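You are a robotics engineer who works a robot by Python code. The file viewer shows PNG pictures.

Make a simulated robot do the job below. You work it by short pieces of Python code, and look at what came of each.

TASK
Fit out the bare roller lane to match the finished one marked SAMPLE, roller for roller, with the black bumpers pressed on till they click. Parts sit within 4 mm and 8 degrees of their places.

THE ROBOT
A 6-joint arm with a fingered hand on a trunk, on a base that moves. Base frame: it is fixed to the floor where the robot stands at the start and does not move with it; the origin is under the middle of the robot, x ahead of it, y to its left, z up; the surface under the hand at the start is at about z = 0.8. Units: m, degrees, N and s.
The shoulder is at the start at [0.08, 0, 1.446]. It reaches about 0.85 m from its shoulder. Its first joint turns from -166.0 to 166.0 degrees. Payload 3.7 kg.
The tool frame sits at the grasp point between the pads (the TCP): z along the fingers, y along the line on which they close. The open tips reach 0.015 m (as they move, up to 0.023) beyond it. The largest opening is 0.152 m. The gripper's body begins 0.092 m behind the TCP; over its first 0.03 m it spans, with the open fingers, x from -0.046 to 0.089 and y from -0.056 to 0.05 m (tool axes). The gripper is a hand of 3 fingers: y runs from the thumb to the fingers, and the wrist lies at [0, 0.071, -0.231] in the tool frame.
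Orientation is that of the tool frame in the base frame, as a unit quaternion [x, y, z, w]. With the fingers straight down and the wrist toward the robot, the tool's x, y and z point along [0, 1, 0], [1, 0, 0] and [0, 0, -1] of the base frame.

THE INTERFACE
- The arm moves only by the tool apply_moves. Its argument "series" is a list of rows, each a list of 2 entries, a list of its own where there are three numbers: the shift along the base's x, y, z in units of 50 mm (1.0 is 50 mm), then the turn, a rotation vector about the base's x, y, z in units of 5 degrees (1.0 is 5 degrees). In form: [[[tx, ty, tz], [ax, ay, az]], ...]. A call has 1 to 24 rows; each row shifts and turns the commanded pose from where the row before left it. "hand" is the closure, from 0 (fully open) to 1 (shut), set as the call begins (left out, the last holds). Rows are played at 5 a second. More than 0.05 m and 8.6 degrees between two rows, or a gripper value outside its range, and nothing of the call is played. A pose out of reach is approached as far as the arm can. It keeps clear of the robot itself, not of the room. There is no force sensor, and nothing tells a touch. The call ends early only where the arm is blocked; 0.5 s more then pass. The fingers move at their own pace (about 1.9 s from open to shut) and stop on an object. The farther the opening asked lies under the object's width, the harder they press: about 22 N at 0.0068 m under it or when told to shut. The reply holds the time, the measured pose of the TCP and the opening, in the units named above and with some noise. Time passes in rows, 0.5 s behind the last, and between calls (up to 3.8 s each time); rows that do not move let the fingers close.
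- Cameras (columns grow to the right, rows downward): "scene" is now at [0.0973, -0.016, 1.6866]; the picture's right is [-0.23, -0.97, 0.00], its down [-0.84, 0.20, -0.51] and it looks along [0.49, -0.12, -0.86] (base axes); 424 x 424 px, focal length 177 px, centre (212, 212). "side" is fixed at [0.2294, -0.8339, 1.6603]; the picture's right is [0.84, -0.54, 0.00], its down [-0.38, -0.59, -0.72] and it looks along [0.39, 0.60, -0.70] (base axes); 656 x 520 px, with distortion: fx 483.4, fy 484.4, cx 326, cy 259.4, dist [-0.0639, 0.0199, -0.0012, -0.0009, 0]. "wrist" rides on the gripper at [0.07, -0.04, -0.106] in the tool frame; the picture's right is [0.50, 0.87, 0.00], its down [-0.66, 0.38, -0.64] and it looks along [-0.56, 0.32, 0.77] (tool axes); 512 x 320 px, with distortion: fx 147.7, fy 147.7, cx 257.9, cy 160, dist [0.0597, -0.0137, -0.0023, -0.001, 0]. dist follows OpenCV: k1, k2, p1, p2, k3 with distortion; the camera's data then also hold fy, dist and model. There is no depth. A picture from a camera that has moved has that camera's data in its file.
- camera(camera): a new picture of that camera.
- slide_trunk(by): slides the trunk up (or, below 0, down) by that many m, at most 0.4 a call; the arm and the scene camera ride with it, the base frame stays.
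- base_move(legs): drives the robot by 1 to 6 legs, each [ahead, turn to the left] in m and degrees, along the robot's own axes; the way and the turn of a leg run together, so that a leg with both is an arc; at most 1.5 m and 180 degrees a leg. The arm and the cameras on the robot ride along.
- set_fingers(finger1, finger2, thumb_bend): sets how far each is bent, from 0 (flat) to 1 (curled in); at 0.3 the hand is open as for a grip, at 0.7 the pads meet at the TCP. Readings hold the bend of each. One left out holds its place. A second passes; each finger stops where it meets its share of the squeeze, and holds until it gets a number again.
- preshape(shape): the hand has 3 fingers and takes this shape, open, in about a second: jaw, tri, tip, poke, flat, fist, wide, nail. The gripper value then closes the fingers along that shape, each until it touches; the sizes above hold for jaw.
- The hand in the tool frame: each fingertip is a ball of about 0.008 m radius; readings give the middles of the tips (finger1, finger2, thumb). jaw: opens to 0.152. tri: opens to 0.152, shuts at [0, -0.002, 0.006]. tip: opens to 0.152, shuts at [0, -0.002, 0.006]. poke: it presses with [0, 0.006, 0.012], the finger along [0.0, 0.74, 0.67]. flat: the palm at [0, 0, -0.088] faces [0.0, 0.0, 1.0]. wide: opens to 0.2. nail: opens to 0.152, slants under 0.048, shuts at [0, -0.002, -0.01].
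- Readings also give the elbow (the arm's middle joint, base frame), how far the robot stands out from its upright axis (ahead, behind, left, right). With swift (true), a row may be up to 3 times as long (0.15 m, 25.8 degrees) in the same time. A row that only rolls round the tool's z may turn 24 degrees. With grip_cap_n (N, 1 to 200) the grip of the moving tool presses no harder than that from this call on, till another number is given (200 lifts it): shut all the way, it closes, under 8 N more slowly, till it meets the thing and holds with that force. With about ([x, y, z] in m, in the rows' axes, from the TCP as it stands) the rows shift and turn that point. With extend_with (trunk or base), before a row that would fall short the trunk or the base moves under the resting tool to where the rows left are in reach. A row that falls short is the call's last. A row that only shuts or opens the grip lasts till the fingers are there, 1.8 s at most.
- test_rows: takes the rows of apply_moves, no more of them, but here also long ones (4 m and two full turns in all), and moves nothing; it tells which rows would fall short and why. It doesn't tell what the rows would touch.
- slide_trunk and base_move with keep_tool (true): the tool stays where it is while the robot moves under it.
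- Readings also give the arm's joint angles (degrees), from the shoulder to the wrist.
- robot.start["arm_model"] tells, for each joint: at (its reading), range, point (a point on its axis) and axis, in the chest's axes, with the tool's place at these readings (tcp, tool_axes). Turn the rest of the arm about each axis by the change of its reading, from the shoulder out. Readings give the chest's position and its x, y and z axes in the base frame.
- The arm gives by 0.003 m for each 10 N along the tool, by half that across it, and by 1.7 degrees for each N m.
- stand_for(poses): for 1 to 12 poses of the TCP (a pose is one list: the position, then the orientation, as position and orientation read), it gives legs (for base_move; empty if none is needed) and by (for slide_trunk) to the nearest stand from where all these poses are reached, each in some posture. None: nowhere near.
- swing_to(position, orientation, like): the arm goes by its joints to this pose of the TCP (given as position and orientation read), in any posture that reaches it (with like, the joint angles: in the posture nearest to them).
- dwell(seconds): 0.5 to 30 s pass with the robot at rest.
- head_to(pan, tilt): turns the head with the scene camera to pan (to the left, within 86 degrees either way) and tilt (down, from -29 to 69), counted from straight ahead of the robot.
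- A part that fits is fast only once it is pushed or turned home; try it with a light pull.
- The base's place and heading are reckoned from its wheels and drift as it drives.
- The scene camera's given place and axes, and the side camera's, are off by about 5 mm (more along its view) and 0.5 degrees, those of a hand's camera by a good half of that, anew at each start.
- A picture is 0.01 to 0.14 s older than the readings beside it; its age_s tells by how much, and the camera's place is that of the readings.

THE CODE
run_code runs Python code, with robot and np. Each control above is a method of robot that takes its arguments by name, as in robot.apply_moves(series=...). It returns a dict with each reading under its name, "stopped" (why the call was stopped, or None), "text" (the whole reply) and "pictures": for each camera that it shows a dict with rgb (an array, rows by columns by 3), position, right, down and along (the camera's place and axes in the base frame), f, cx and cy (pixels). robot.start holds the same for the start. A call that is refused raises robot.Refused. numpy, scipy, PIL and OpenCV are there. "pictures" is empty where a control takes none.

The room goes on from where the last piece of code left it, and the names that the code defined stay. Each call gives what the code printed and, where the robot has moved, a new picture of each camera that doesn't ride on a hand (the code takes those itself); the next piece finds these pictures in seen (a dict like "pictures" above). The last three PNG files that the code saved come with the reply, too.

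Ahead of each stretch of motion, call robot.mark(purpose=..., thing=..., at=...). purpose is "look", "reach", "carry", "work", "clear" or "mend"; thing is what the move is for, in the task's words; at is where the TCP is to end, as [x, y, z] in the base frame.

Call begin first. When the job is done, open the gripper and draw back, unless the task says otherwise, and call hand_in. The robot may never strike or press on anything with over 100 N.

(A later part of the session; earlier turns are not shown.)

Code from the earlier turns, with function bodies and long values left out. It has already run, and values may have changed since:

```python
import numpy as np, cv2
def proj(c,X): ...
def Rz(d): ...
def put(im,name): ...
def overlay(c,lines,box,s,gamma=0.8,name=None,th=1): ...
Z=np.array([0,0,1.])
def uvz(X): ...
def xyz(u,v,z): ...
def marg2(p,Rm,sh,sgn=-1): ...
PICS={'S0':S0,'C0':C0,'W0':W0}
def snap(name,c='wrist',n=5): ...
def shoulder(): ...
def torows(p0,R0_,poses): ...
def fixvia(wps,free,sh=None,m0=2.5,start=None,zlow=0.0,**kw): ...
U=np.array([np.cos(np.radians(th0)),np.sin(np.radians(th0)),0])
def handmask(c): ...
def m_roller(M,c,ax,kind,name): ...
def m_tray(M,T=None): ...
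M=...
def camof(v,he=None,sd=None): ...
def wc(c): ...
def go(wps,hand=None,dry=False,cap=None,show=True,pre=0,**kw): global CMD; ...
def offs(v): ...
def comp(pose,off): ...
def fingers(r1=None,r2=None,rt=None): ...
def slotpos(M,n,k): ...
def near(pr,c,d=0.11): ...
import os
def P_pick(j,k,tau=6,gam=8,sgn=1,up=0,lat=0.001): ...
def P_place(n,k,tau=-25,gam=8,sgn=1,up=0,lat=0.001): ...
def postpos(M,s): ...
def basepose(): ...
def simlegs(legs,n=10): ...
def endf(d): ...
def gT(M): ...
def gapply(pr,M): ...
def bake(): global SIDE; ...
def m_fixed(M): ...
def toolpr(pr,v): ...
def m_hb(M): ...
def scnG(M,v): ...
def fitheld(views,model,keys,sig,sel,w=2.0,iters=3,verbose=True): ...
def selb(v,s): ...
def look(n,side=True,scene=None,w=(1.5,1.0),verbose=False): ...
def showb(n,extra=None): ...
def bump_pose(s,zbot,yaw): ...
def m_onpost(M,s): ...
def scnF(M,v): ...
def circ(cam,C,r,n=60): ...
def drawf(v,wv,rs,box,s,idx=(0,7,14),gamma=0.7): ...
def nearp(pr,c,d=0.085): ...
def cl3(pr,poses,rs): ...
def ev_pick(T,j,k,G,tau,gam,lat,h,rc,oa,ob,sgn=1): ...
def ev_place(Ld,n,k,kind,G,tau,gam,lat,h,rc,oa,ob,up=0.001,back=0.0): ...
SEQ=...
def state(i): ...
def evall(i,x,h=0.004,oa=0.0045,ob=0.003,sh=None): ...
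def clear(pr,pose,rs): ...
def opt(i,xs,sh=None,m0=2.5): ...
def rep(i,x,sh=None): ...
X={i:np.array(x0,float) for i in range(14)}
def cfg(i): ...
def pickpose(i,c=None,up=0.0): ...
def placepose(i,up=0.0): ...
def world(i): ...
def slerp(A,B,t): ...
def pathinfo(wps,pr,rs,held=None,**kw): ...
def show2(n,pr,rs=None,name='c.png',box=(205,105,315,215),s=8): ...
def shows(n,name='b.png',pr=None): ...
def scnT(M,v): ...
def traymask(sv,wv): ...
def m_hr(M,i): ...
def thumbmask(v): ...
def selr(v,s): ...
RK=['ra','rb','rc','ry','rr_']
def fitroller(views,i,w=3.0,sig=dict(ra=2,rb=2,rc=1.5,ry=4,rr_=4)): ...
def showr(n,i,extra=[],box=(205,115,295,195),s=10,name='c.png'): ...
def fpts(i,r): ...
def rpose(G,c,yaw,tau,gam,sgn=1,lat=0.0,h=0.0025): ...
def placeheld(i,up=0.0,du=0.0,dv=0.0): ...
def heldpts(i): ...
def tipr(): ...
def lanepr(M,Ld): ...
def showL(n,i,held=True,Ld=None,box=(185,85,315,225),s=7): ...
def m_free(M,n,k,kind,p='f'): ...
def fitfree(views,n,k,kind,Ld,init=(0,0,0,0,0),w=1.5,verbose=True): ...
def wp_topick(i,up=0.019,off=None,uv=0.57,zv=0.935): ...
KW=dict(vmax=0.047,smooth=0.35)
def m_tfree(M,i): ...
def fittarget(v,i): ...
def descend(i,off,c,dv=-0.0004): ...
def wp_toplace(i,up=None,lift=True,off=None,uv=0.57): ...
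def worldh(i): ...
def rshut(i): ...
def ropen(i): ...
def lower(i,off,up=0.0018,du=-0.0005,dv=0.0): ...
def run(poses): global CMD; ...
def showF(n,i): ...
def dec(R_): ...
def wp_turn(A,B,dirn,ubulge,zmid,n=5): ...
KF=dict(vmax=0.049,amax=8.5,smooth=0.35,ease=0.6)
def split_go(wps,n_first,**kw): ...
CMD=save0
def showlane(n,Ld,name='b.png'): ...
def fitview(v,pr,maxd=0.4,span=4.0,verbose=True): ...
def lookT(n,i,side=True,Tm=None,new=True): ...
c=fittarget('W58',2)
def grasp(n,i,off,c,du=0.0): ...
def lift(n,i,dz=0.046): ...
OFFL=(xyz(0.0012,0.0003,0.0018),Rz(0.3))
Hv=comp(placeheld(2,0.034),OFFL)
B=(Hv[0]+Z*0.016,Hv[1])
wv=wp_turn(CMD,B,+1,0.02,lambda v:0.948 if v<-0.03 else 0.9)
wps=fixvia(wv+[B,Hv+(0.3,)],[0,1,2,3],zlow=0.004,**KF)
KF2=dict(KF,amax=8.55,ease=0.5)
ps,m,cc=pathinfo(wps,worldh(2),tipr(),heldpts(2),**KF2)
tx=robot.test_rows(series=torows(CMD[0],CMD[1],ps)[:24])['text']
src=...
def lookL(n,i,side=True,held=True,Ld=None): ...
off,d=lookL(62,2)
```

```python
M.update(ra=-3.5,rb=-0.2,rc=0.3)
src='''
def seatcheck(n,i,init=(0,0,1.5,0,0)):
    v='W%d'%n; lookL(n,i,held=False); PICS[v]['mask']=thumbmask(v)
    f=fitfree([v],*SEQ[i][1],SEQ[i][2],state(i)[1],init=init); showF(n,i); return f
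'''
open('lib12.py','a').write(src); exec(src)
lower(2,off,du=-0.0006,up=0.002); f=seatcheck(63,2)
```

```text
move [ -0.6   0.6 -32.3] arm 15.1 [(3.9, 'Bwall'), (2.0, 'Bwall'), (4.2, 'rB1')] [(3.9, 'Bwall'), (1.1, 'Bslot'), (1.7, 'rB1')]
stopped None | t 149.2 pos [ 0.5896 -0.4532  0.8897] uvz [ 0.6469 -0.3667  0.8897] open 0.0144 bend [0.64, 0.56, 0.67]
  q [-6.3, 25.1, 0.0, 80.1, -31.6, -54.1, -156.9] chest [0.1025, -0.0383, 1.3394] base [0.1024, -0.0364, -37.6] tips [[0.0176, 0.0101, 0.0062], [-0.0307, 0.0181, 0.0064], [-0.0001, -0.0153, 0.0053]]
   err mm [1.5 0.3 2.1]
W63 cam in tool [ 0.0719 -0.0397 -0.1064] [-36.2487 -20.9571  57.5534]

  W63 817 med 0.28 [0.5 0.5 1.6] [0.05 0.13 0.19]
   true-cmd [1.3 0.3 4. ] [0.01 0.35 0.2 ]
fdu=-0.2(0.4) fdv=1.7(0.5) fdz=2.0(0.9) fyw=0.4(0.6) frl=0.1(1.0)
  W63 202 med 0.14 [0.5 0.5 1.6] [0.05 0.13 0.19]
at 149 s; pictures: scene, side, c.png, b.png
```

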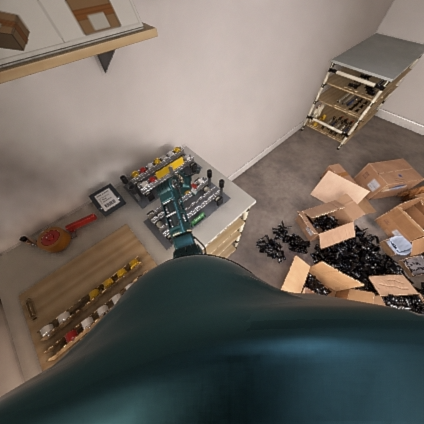

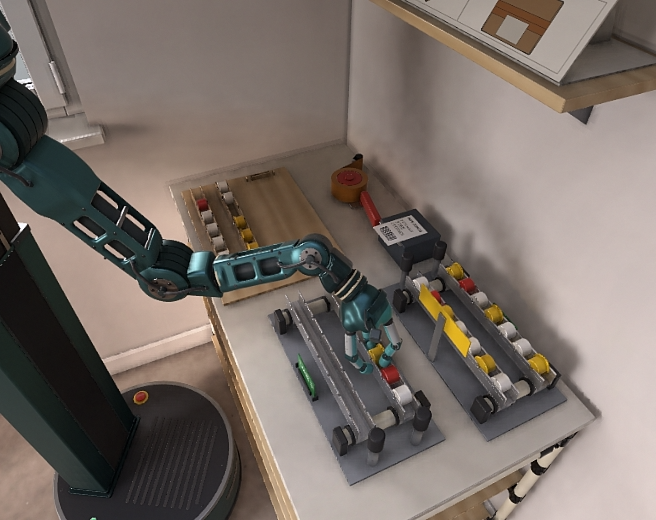

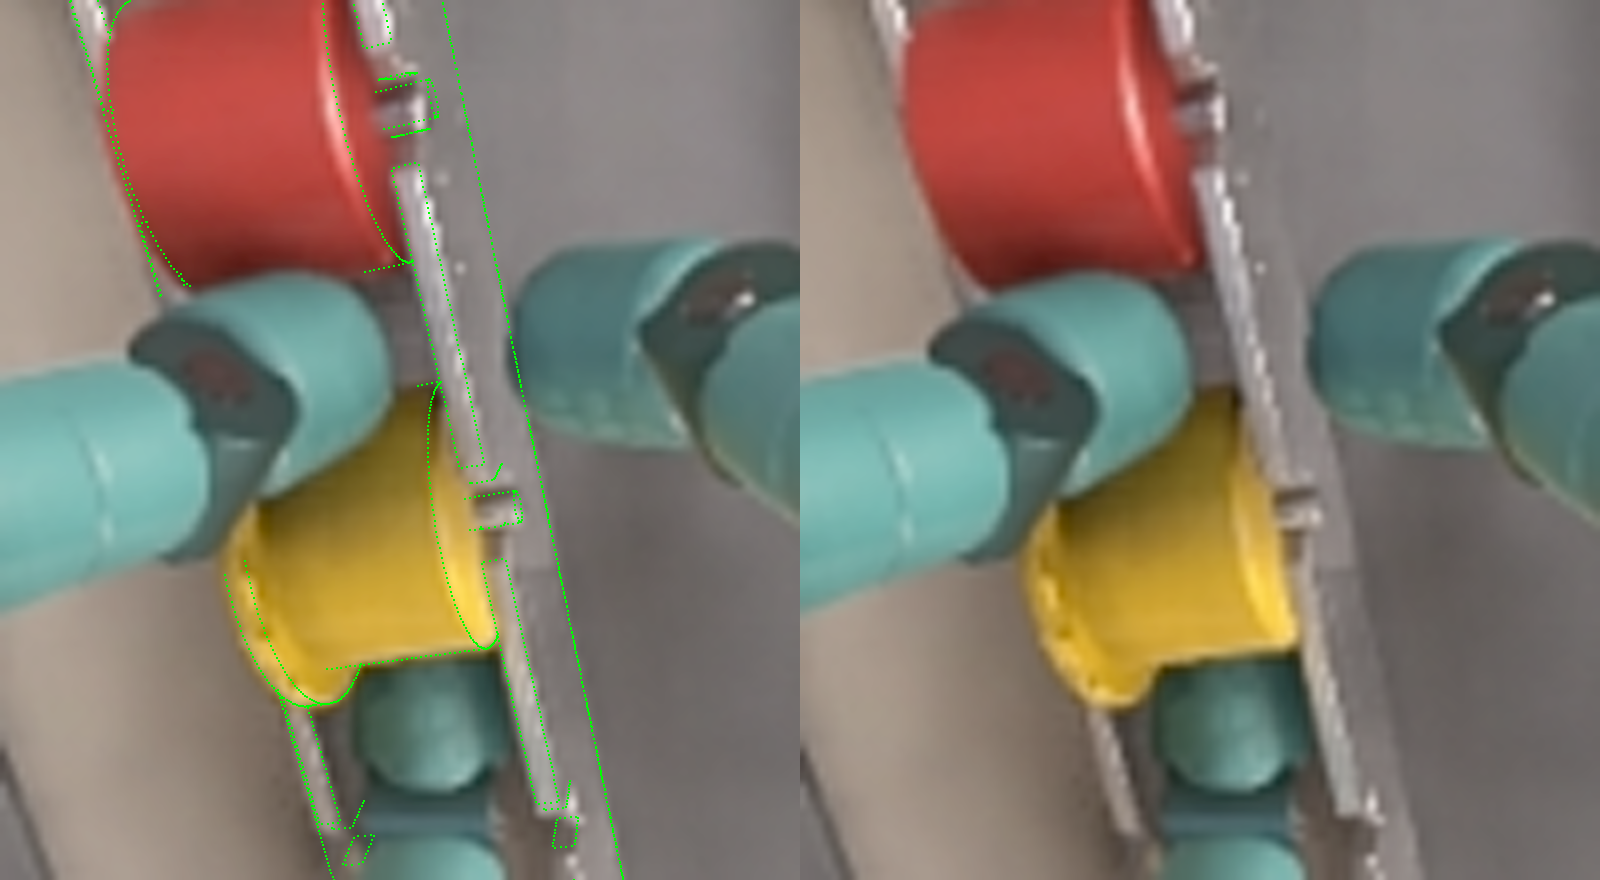

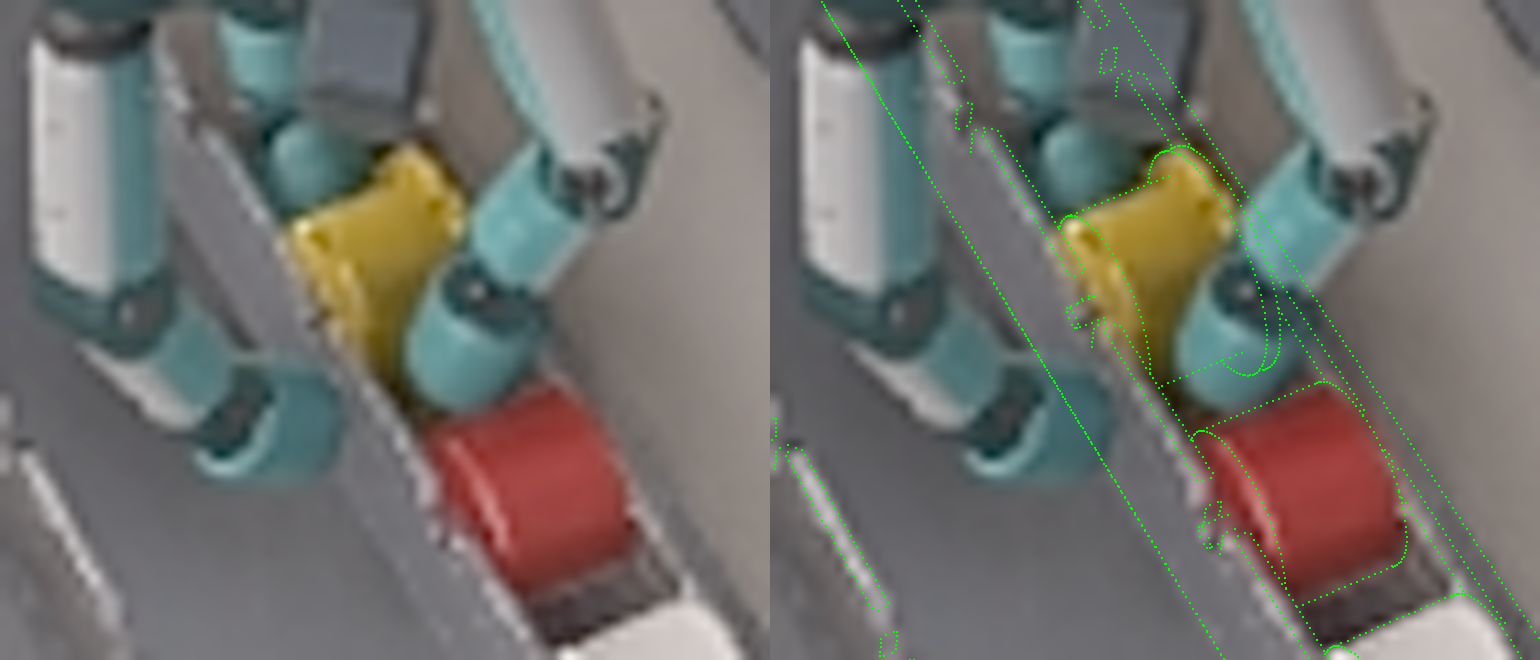

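```python
src='''
def nameof(i): return {'W':'white','R':'red','Y':'yellow'}[SEQ[i][2][0]]+' roller'
def release(n,i):
    robot.mark(purpose='clear',thing=nameof(i),at=(CMD[0]+Z*0.036).tolist())
    fingers(*ropen(min(i+1,13))); f=seatcheck(n,i,init=(0.3,0,0,0,0)); os.replace('c.png','a.png')
    assert abs(f[0])<2.6 and abs(f[1])<2.2 and f[2]<2 and abs(f[3])<5.5 and abs(f[4])<5
def topick(n,i):
    wps=wp_topick(i); ps,m,cc=pathinfo(wps,world(i),tipr(),**KW)
    if m.min()<1.2: wps=fixvia(wps,[2,3],zlow=0.004,m0=2.2,**KW); ps,m,cc=pathinfo(wps,world(i),tipr(),**KW)
    assert m.min()>0.3 and cc[2:-2].min()>10 and cc.min()>1 and len(ps)<=24
    robot.mark(purpose='reach',thing=nameof(i),at=pickpose(i)[0].tolist())
    go(wps,**KW); off=lookT(n,i); c=fittarget('W%d'%n,i); show2(n,m_tray(M,state(i)[0]),box=(195,95,325,225),s=6); showlane(n,state(i)[1])
    return off,c
'''
open('lib12.py','a').write(src); exec(src)
OFFT=(xyz(-0.0003,-0.0018,0.0025),np.eye(3))
release(64,2); off,c=topick(65,3)
```

```text
stopped None | t 150.4 pos [ 0.5911 -0.4522  0.8892] uvz [ 0.6483 -0.3655  0.8892] open 0.0206 bend [0.64, 0.53, 0.64]
  q [-6.4, 25.1, 0.0, 80.3, -31.5, -54.1, -157.0] chest [0.1026, -0.0364, 1.3403] base [0.1024, -0.0363, -37.6] tips [[0.0176, 0.0101, 0.0062], [-0.0343, 0.0205, 0.0071], [0.0003, -0.0204, 0.0064]]
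W64 cam in tool [ 0.0724 -0.0387 -0.107 ] [-36.2264 -20.9409  57.4901]

  W64 803 med 0.27 [-0.4  0.1  2.1] [0.02 0.05 0.15]
   true-cmd [1.2 1.4 4.2] [-0.03  0.3   0.31]
fdu=0.5(0.4) fdv=0.3(0.4) fdz=-0.6(0.8) fyw=-0.2(0.7) frl=1.1(1.1)
  W64 232 med 0.24 [-0.4  0.1  2.1] [0.02 0.05 0.15]
   arm [14, 11, 11, 14, 17, 16, 15, 13, 13, 12, 12, 11, 10, 11, 11]
   clear [2, 14, 30, 35, 37, 29, 26, 29, 51, 44, 44, 32, 22, 12, 6]
   rows 15 q4 min 82 q6 min -105 max -55 q7 -161..-102 maxstep 9 elbow z 1.00
stopped None | t 153.9 pos [0.4667 0.0083 0.8576] uvz [0.461  0.0732 0.8576] open 0.0209 bend [0.64, 0.53, 0.63]
  q [-71.6, -1.8, 0.0, 117.5, -45.9, -103.4, -102.4] chest [0.1027, -0.0369, 1.3403] base [0.1024, -0.0364, -37.6] tips [[0.0176, 0.0101, 0.0062], [-0.0343, 0.0205, 0.0071], [-0.0003, -0.0217, 0.0056]]
   err mm [0.4 0.3 1.5] deg [-0.12  0.11 -0.02]
W65 cam in tool [ 0.07   -0.0411 -0.107 ] [-36.3418 -20.9545  57.4266]

  W65 816 med 0.30 [-2.2 -1.3  1.2] [-0.03  0.02  0.02]
   true-cmd [-1.5 -1.3  3.2] [-0.1   0.12  0.02]
   true-wanted [-1.2  0.5 19.7] [-0.1   0.12  0.02]
fdu=0.5(0.2) fdv=-1.1(0.2) fyw=-0.1(0.9)
  W65 115 med 0.13 [-2.2 -1.3  1.2] [-0.03  0.02  0.02]
at 154 s; pictures: scene, side, a.png, c.png, b.png
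```

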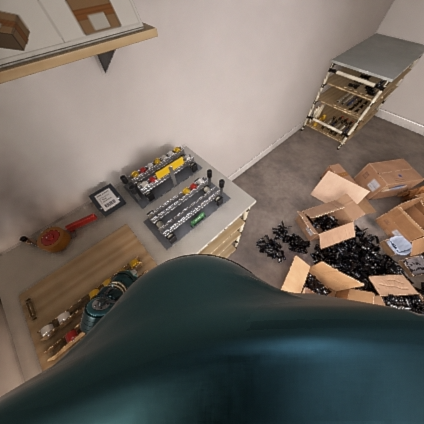

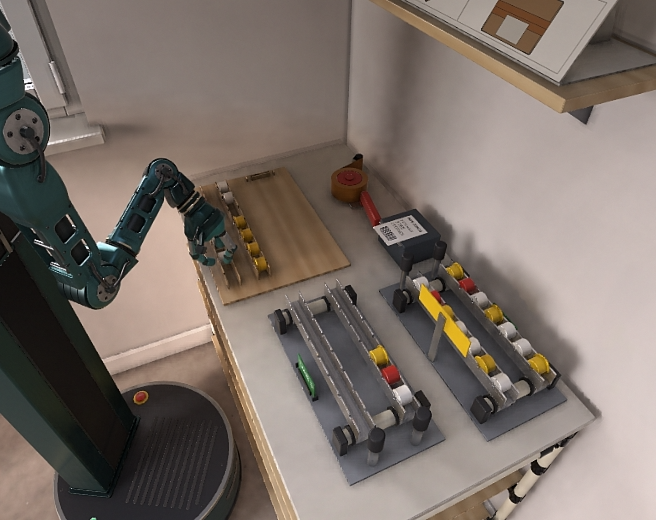

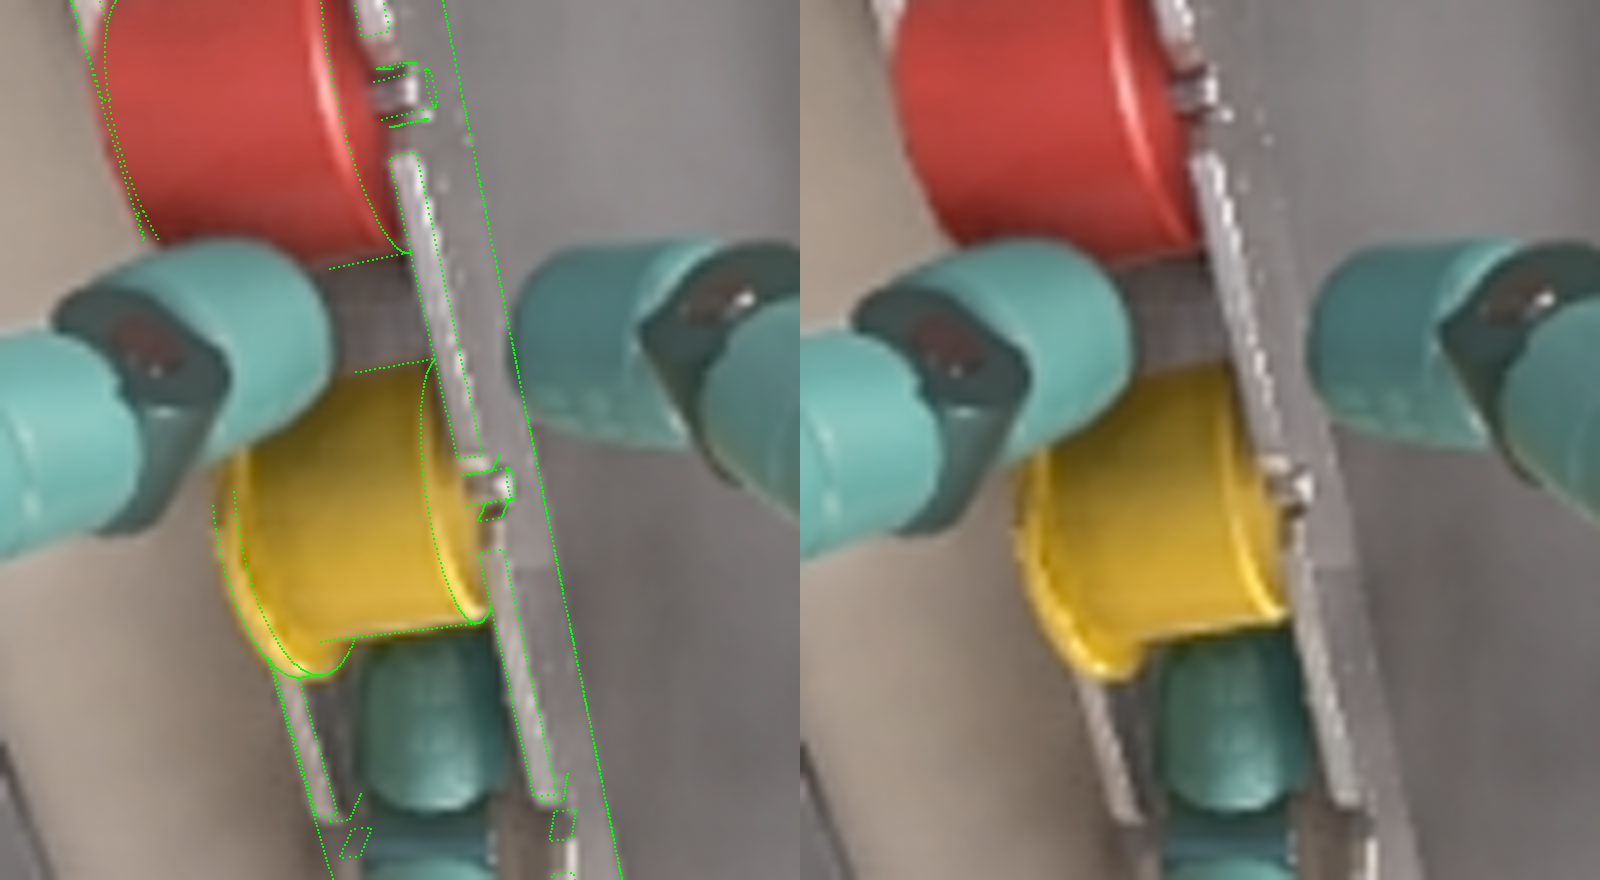

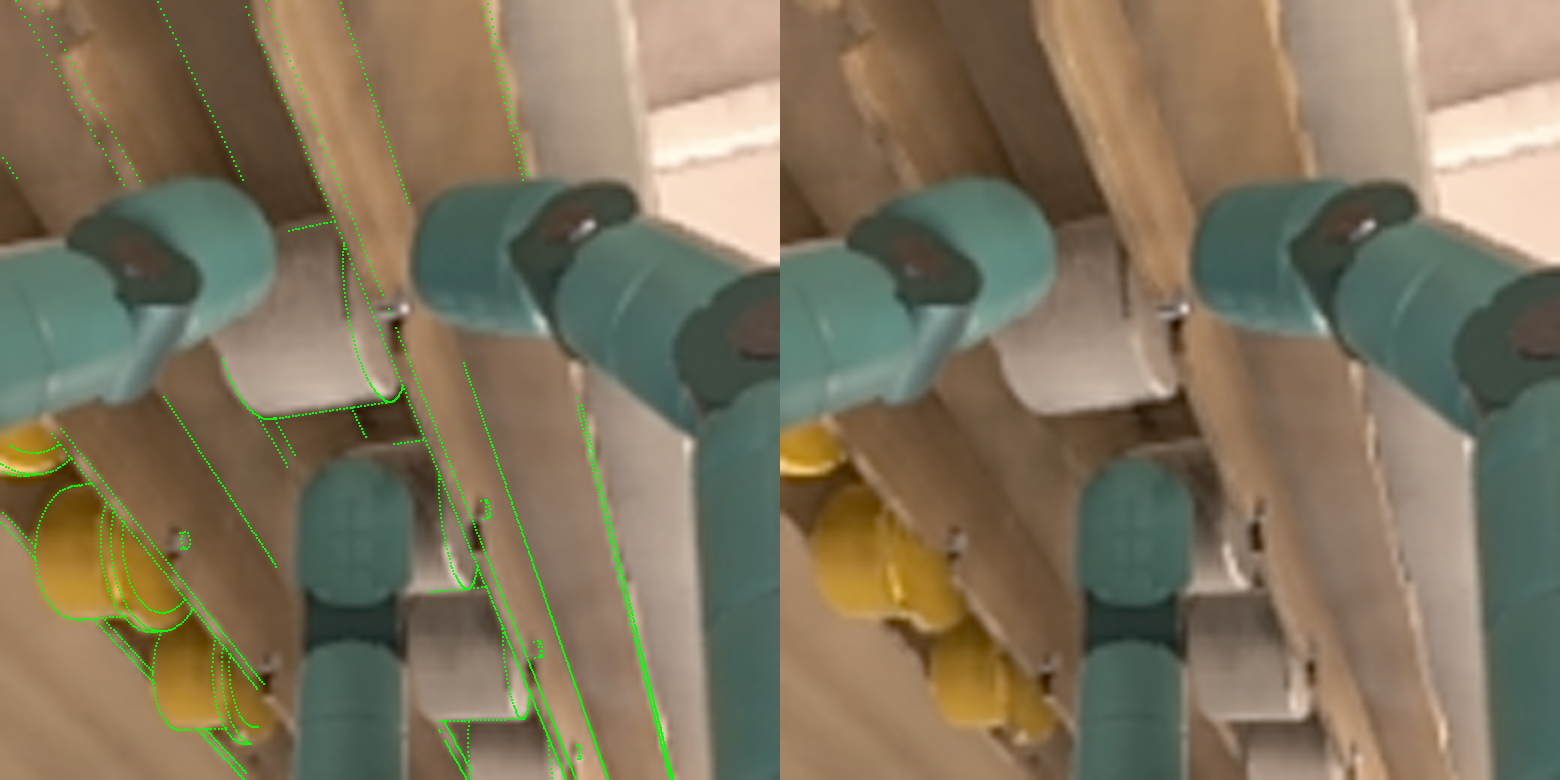

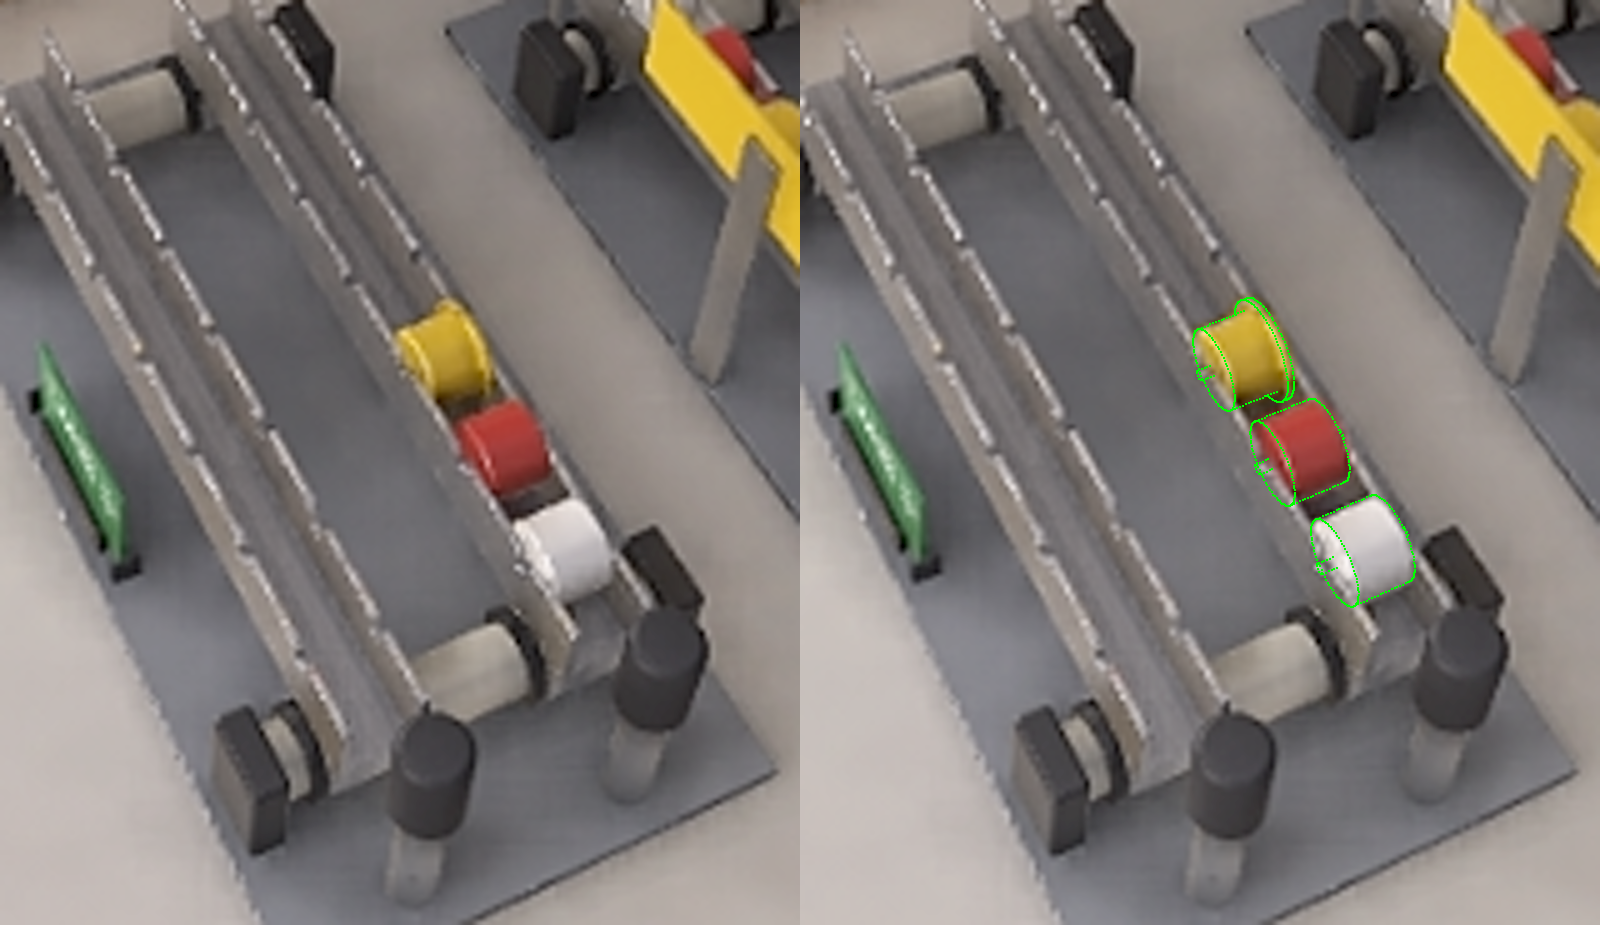

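```python
src='''
def ropen(i): G,gam,tp,tq,lat,rc=cfg(i); return None,G['ra']+0.0036,G['rb']+0.0022
def toplace(n,i):
    up=0.0335 if SEQ[i][2][0]=='Y' else 0.0295
    wps=wp_toplace(i,up=up,lift=False); ps,m,cc=pathinfo(wps,worldh(i),tipr(),heldpts(i),**KW)
    if m.min()<1.0: wps=fixvia(wps,list(range(len(wps)-2)),zlow=0.003,m0=2.0,**KW); ps,m,cc=pathinfo(wps,worldh(i),tipr(),heldpts(i),**KW)
    assert m.min()>0.3 and cc[:-2].min()>9 and len(ps)<=24
    old={k:M[k] for k in RK}; go(wps,**KW); off,d=lookL(n,i); showL(n,i,s=6)
    for k in ('ra','rb','rc'): M[k]=0.6*M[k]+0.4*old[k]
    return off
'''
open('lib12.py','a').write(src); exec(src)
for i in (3,6): X[i][3]=-25
OFFL=(xyz(0.0013,0.0002,0.0025),Rz(0.2))
grasp(66,3,off,c); lift(68,3); off=toplace(69,3)
```

```text
rows 3 q4 min 114 q6 min -102 max -100 q7 -101..-99 maxstep 2 elbow z 1.00
stopped None | t 154.9 pos [0.4678 0.0061 0.8371] uvz [0.4624 0.0711 0.8371] open 0.0209 bend [0.64, 0.53, 0.63]
  q [-71.1, -3.1, 0.0, 114.4, -45.0, -99.6, -99.3] chest [0.1028, -0.0369, 1.3403] base [0.1024, -0.0364, -37.6] tips [[0.0176, 0.0101, 0.0062], [-0.0343, 0.0205, 0.0071], [-0.0003, -0.0217, 0.0056]]
   err mm [ 0.2 -0.3  0.7] deg [ 0.17 -0.09  0.03]
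W66 cam in tool [ 0.069  -0.0411 -0.1078] [-36.3349 -20.8869  57.4372]

  W66 738 med 0.28 [-2.2 -1.7  1.4] [-0.02 -0.    0.06]
   true-cmd [-1.6 -2.   3.2] [ 0.19 -0.06  0.11]
   true-wanted [ 0.4 -1.6 -0.1] [ 0.29 -0.19  0.09]
   vs roller [-0.1 -0.4 -0.1]
stopped None | t 156.1 pos [0.4705 0.0058 0.8374] uvz [0.4651 0.0712 0.8374] open 0.0142 bend [0.64, 0.55, 0.68]
  q [-71.0, -3.0, 0.0, 114.3, -45.0, -99.6, -99.3] chest [0.1028, -0.0377, 1.341] base [0.1024, -0.0364, -37.6] tips [[0.0176, 0.0101, 0.0062], [-0.0312, 0.0178, 0.0067], [0.0, -0.0139, 0.0075]]
   radii [20.3 35.9 13.9]
W67 cam in tool [ 0.0717 -0.0386 -0.1073] [-36.4153 -20.8162  57.5659]
   rows 4 q4 min 115 q6 min -107 max -100 q7 -106..-99 maxstep 4 elbow z 1.00
stopped None | t 157.3 pos [0.4692 0.0058 0.8838] uvz [0.4638 0.071  0.8838] open 0.0124 bend [0.64, 0.54, 0.67]
  q [-70.9, -0.5, 0.0, 122.2, -46.7, -106.7, -107.0] chest [0.1026, -0.0374, 1.341] base [0.1024, -0.0363, -37.6] tips [[0.0176, 0.0101, 0.0062], [-0.0338, 0.0187, 0.0071], [0.0, -0.0113, 0.0048]]
   err mm [ 1.6 -0.4  1.4] deg [0.12 0.01 0.14]
W68 cam in tool [ 0.0714 -0.0396 -0.1079] [-36.2464 -21.1058  57.4265]
ra=-3.0(0.2) rb=2.3(0.4) rc=0.4(0.3) ry=-7.4(0.3) rr_=2.6(0.3) n [247] med 0.44
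   radii [20.3 38.6 11.3]
   arm [9, 9, 12, 13, 14, 15, 16, 17, 15, 12, 10, 10, 11]
   clear [32, 47, 55, 99, 55, 34, 30, 31, 32, 27, 21, 10, 4]
   rows 13 q4 min 93 q6 min -106 max -55 q7 -162..-111 maxstep 9 elbow z 1.00
stopped None | t 160.3 pos [ 0.5967 -0.4119  0.9177] uvz [ 0.6482 -0.3248  0.9177] open 0.0122 bend [0.64, 0.54, 0.68]
  q [-10.5, 19.2, 0.0, 93.3, -29.7, -55.0, -161.4] chest [0.1023, -0.0374, 1.341] base [0.1024, -0.0364, -37.6] tips [[0.0176, 0.0101, 0.0062], [-0.0338, 0.0187, 0.0071], [0.0, -0.0113, 0.0048]]
   err mm [ 0.3 -0.3  1.7] deg [ 0.32 -0.02  0.03]
W69 cam in tool [ 0.0709 -0.0403 -0.1066] [-36.3223 -21.0413  57.5531]
ra=-2.8(0.1) rb=2.7(0.3) rc=0.4(0.3) ry=-6.9(0.3) rr_=2.2(0.3) n [245] med 0.32

  W69 797 med 0.28 [0.8 0.3 1.3] [0.04 0.1  0.11]
   true-cmd [ 0.9 -0.2  3.5] [0.43 0.04 0.08]
   roller-seat [-0.3  0.1 30.4] yaw 0.6 roll -0.1
at 160 s; pictures: scene, side, a.png, c.png, b.png
```

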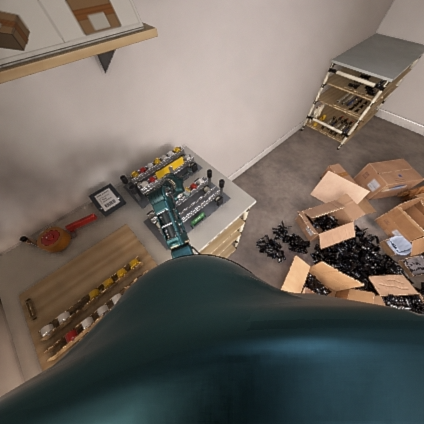

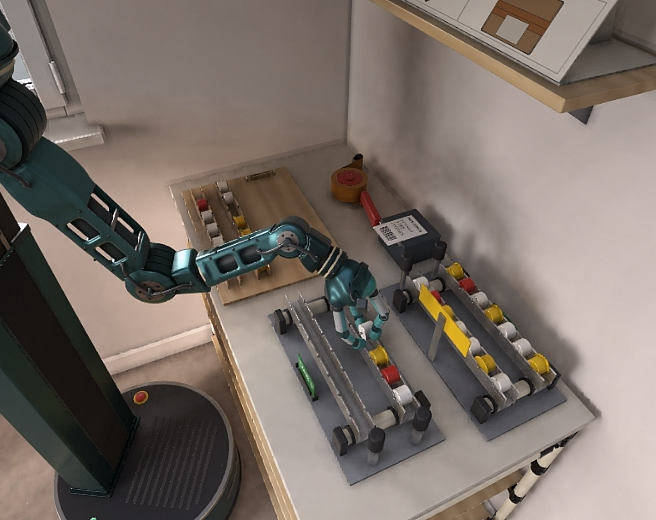

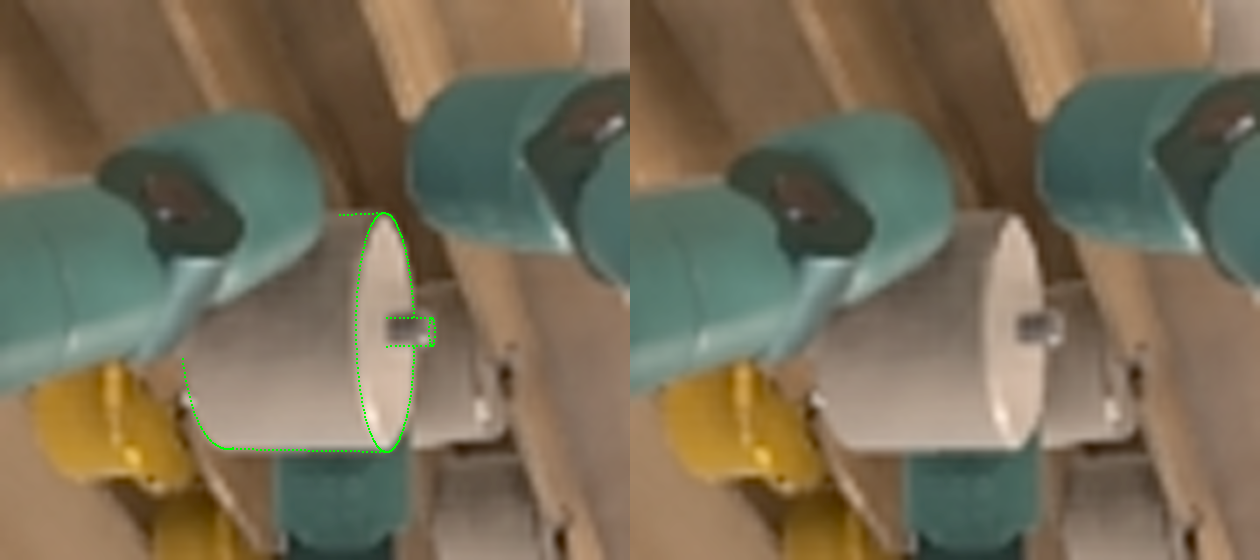

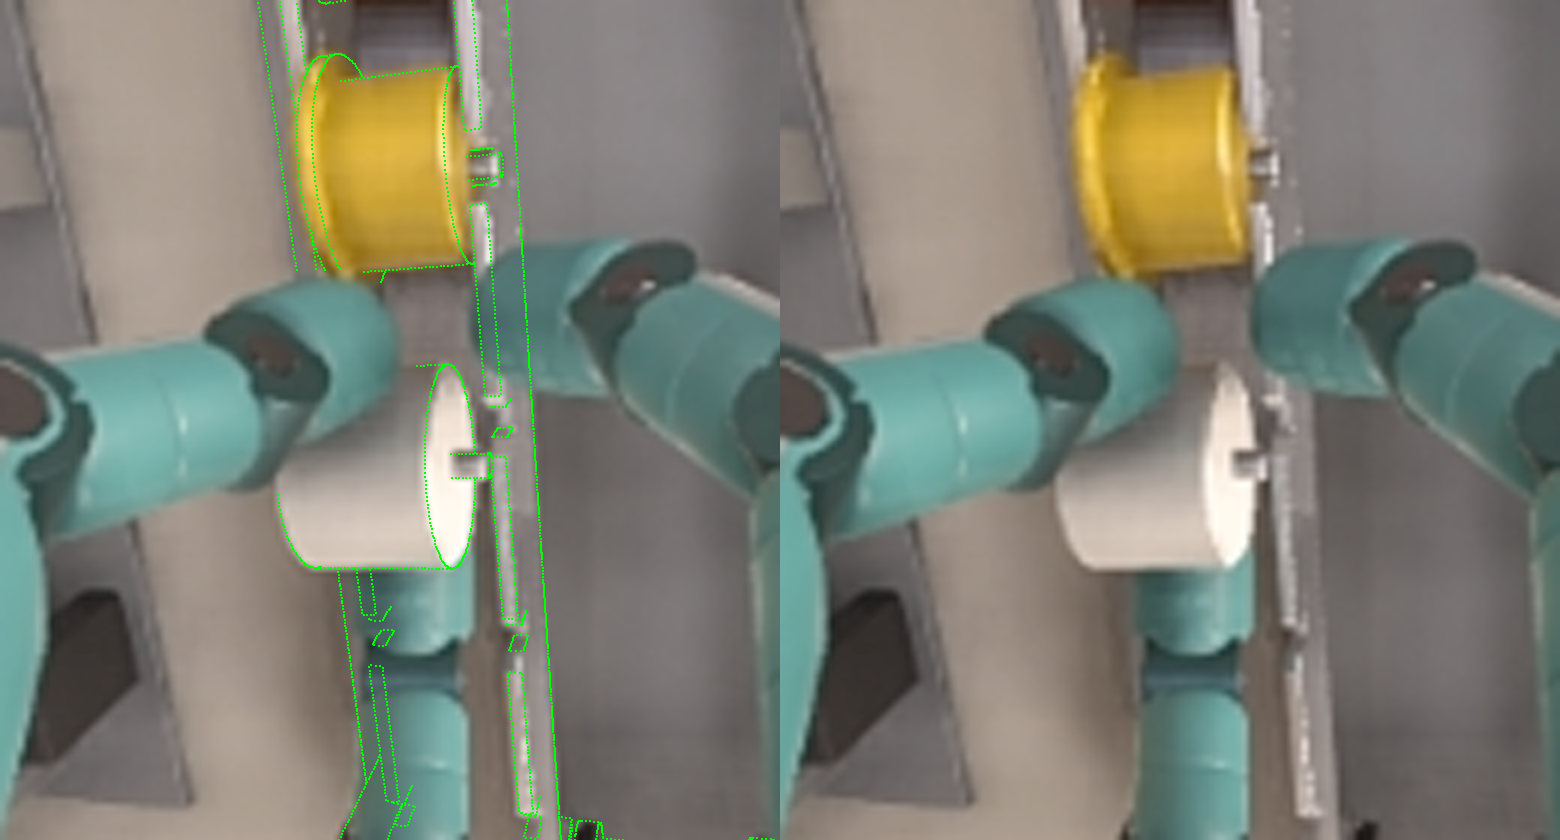

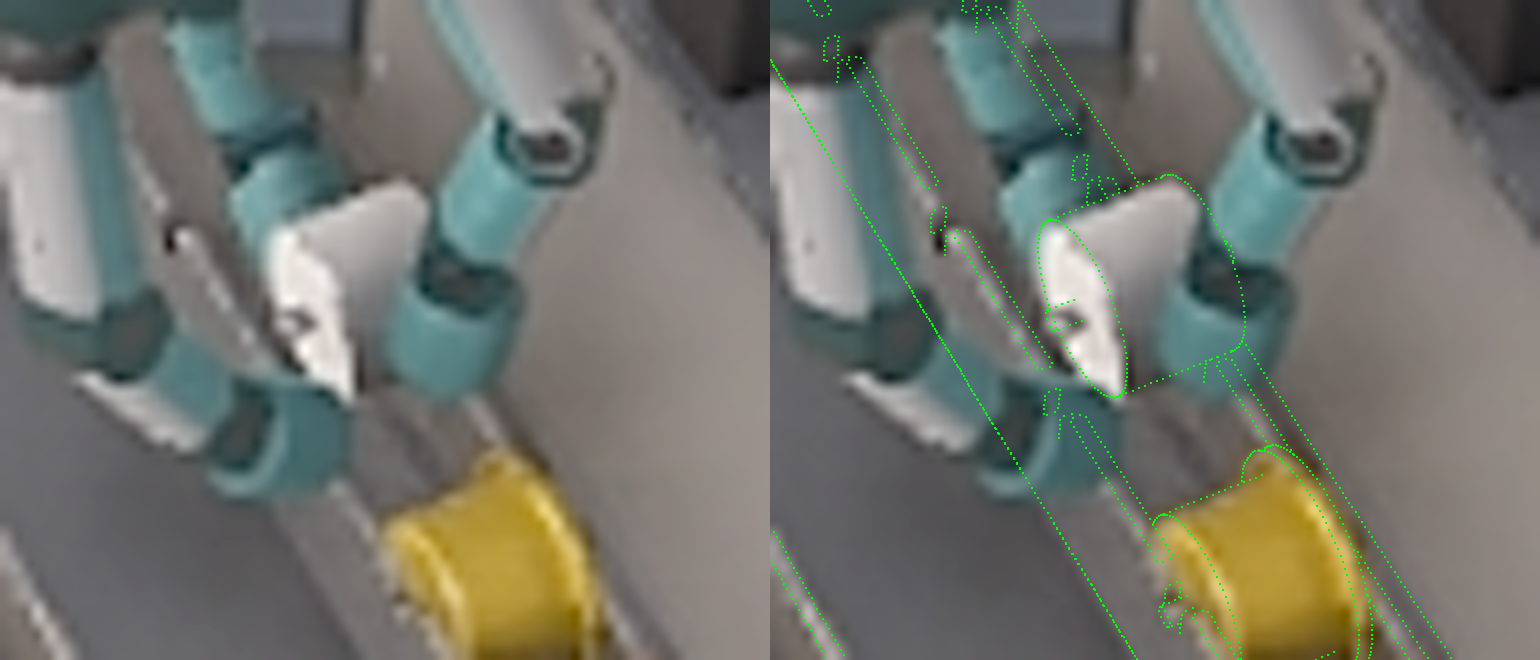

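```python
def showclear(i,up=0.002,du=-0.0005,opens=((0.040,0.0197),(0.0425,0.017))):
    Qt=placeheld(i,up,du=du); pr=nearp(worldh(i),Qt[0]); me=m_roller(M,*slotpos(M,*SEQ[i][1]),SEQ[i][2],'me'); f=lambda L:[(round(a[0],1),a[1]) for a in L]
    print('shut',f(clear(pr,Qt,tipr())),'arm %.1f'%marg2(*Qt,shoulder()))
    for a,b in opens:
        rs=[tipr()[0],a,b]; print('open',a,b,f(clear(pr,Qt,rs)),'own',[round(x[0],1) for x in cl3(me,[(Qt[0]+Z*z,Qt[1]) for z in (0,0.003,0.006,0.009)],rs)])
showclear(3)
```

```text
shut [(2.2, 'Bwall'), (3.6, 'Bslot'), (4.4, 'rB2f')] arm 14.8
open 0.04 0.0197 [(2.2, 'Bwall'), (3.7, 'Bwall'), (-0.8, 'rB2f')] own [7.8, -1.0, 4.2]
open 0.0425 0.017 [(2.2, 'Bwall'), (3.5, 'Bwall'), (0.5, 'rB2f')] own [7.8, 1.3, 2.4]
at 160 s; pictures: none, as the robot has not moved
```

```python
def rshut(i):
    G=cfg(i)[0]; return None,G['ra']-0.006,G['rb']-0.0024
lower(3,off,du=-0.0005,up=0.002,dv=-0.0003); f=seatcheck(70,3)
```

```text
move [ -0.3  -0.  -28.4] arm 15.7 [(1.7, 'Bwall'), (4.1, 'Bslot'), (4.0, 'rB2f')] [(1.7, 'Bwall'), (4.1, 'Bwall'), (-1.5, 'rB2f')]
stopped None | t 161.6 pos [ 0.5982 -0.4125  0.8881] uvz [ 0.6498 -0.3252  0.8881] open 0.0119 bend [0.64, 0.54, 0.68]
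  q [-11.0, 18.2, 0.0, 88.1, -33.7, -49.9, -156.4] chest [0.1026, -0.0375, 1.341] base [0.1024, -0.0364, -37.6] tips [[0.0176, 0.0101, 0.0062], [-0.0338, 0.0187, 0.0071], [0.0, -0.0113, 0.0048]]
   err mm [ 2.1 -0.7  0.5]
W70 cam in tool [ 0.0713 -0.0416 -0.1067] [-36.2015 -20.9282  57.4013]

  W70 687 med 0.27 [-0.7  1.5  2. ] [0.02 0.17 0.22]
   true-cmd [ 1.5 -0.   3.3] [ 0.12 -0.05  0.2 ]
fdu=1.1(0.5) fdv=0.8(0.5) fdz=0.4(1.0) fyw=0.4(0.8) frl=-1.3(1.1)
  W70 153 med 0.12 [-0.7  1.5  2. ] [0.02 0.17 0.22]
at 162 s; pictures: scene, side, c.png, b.png
```

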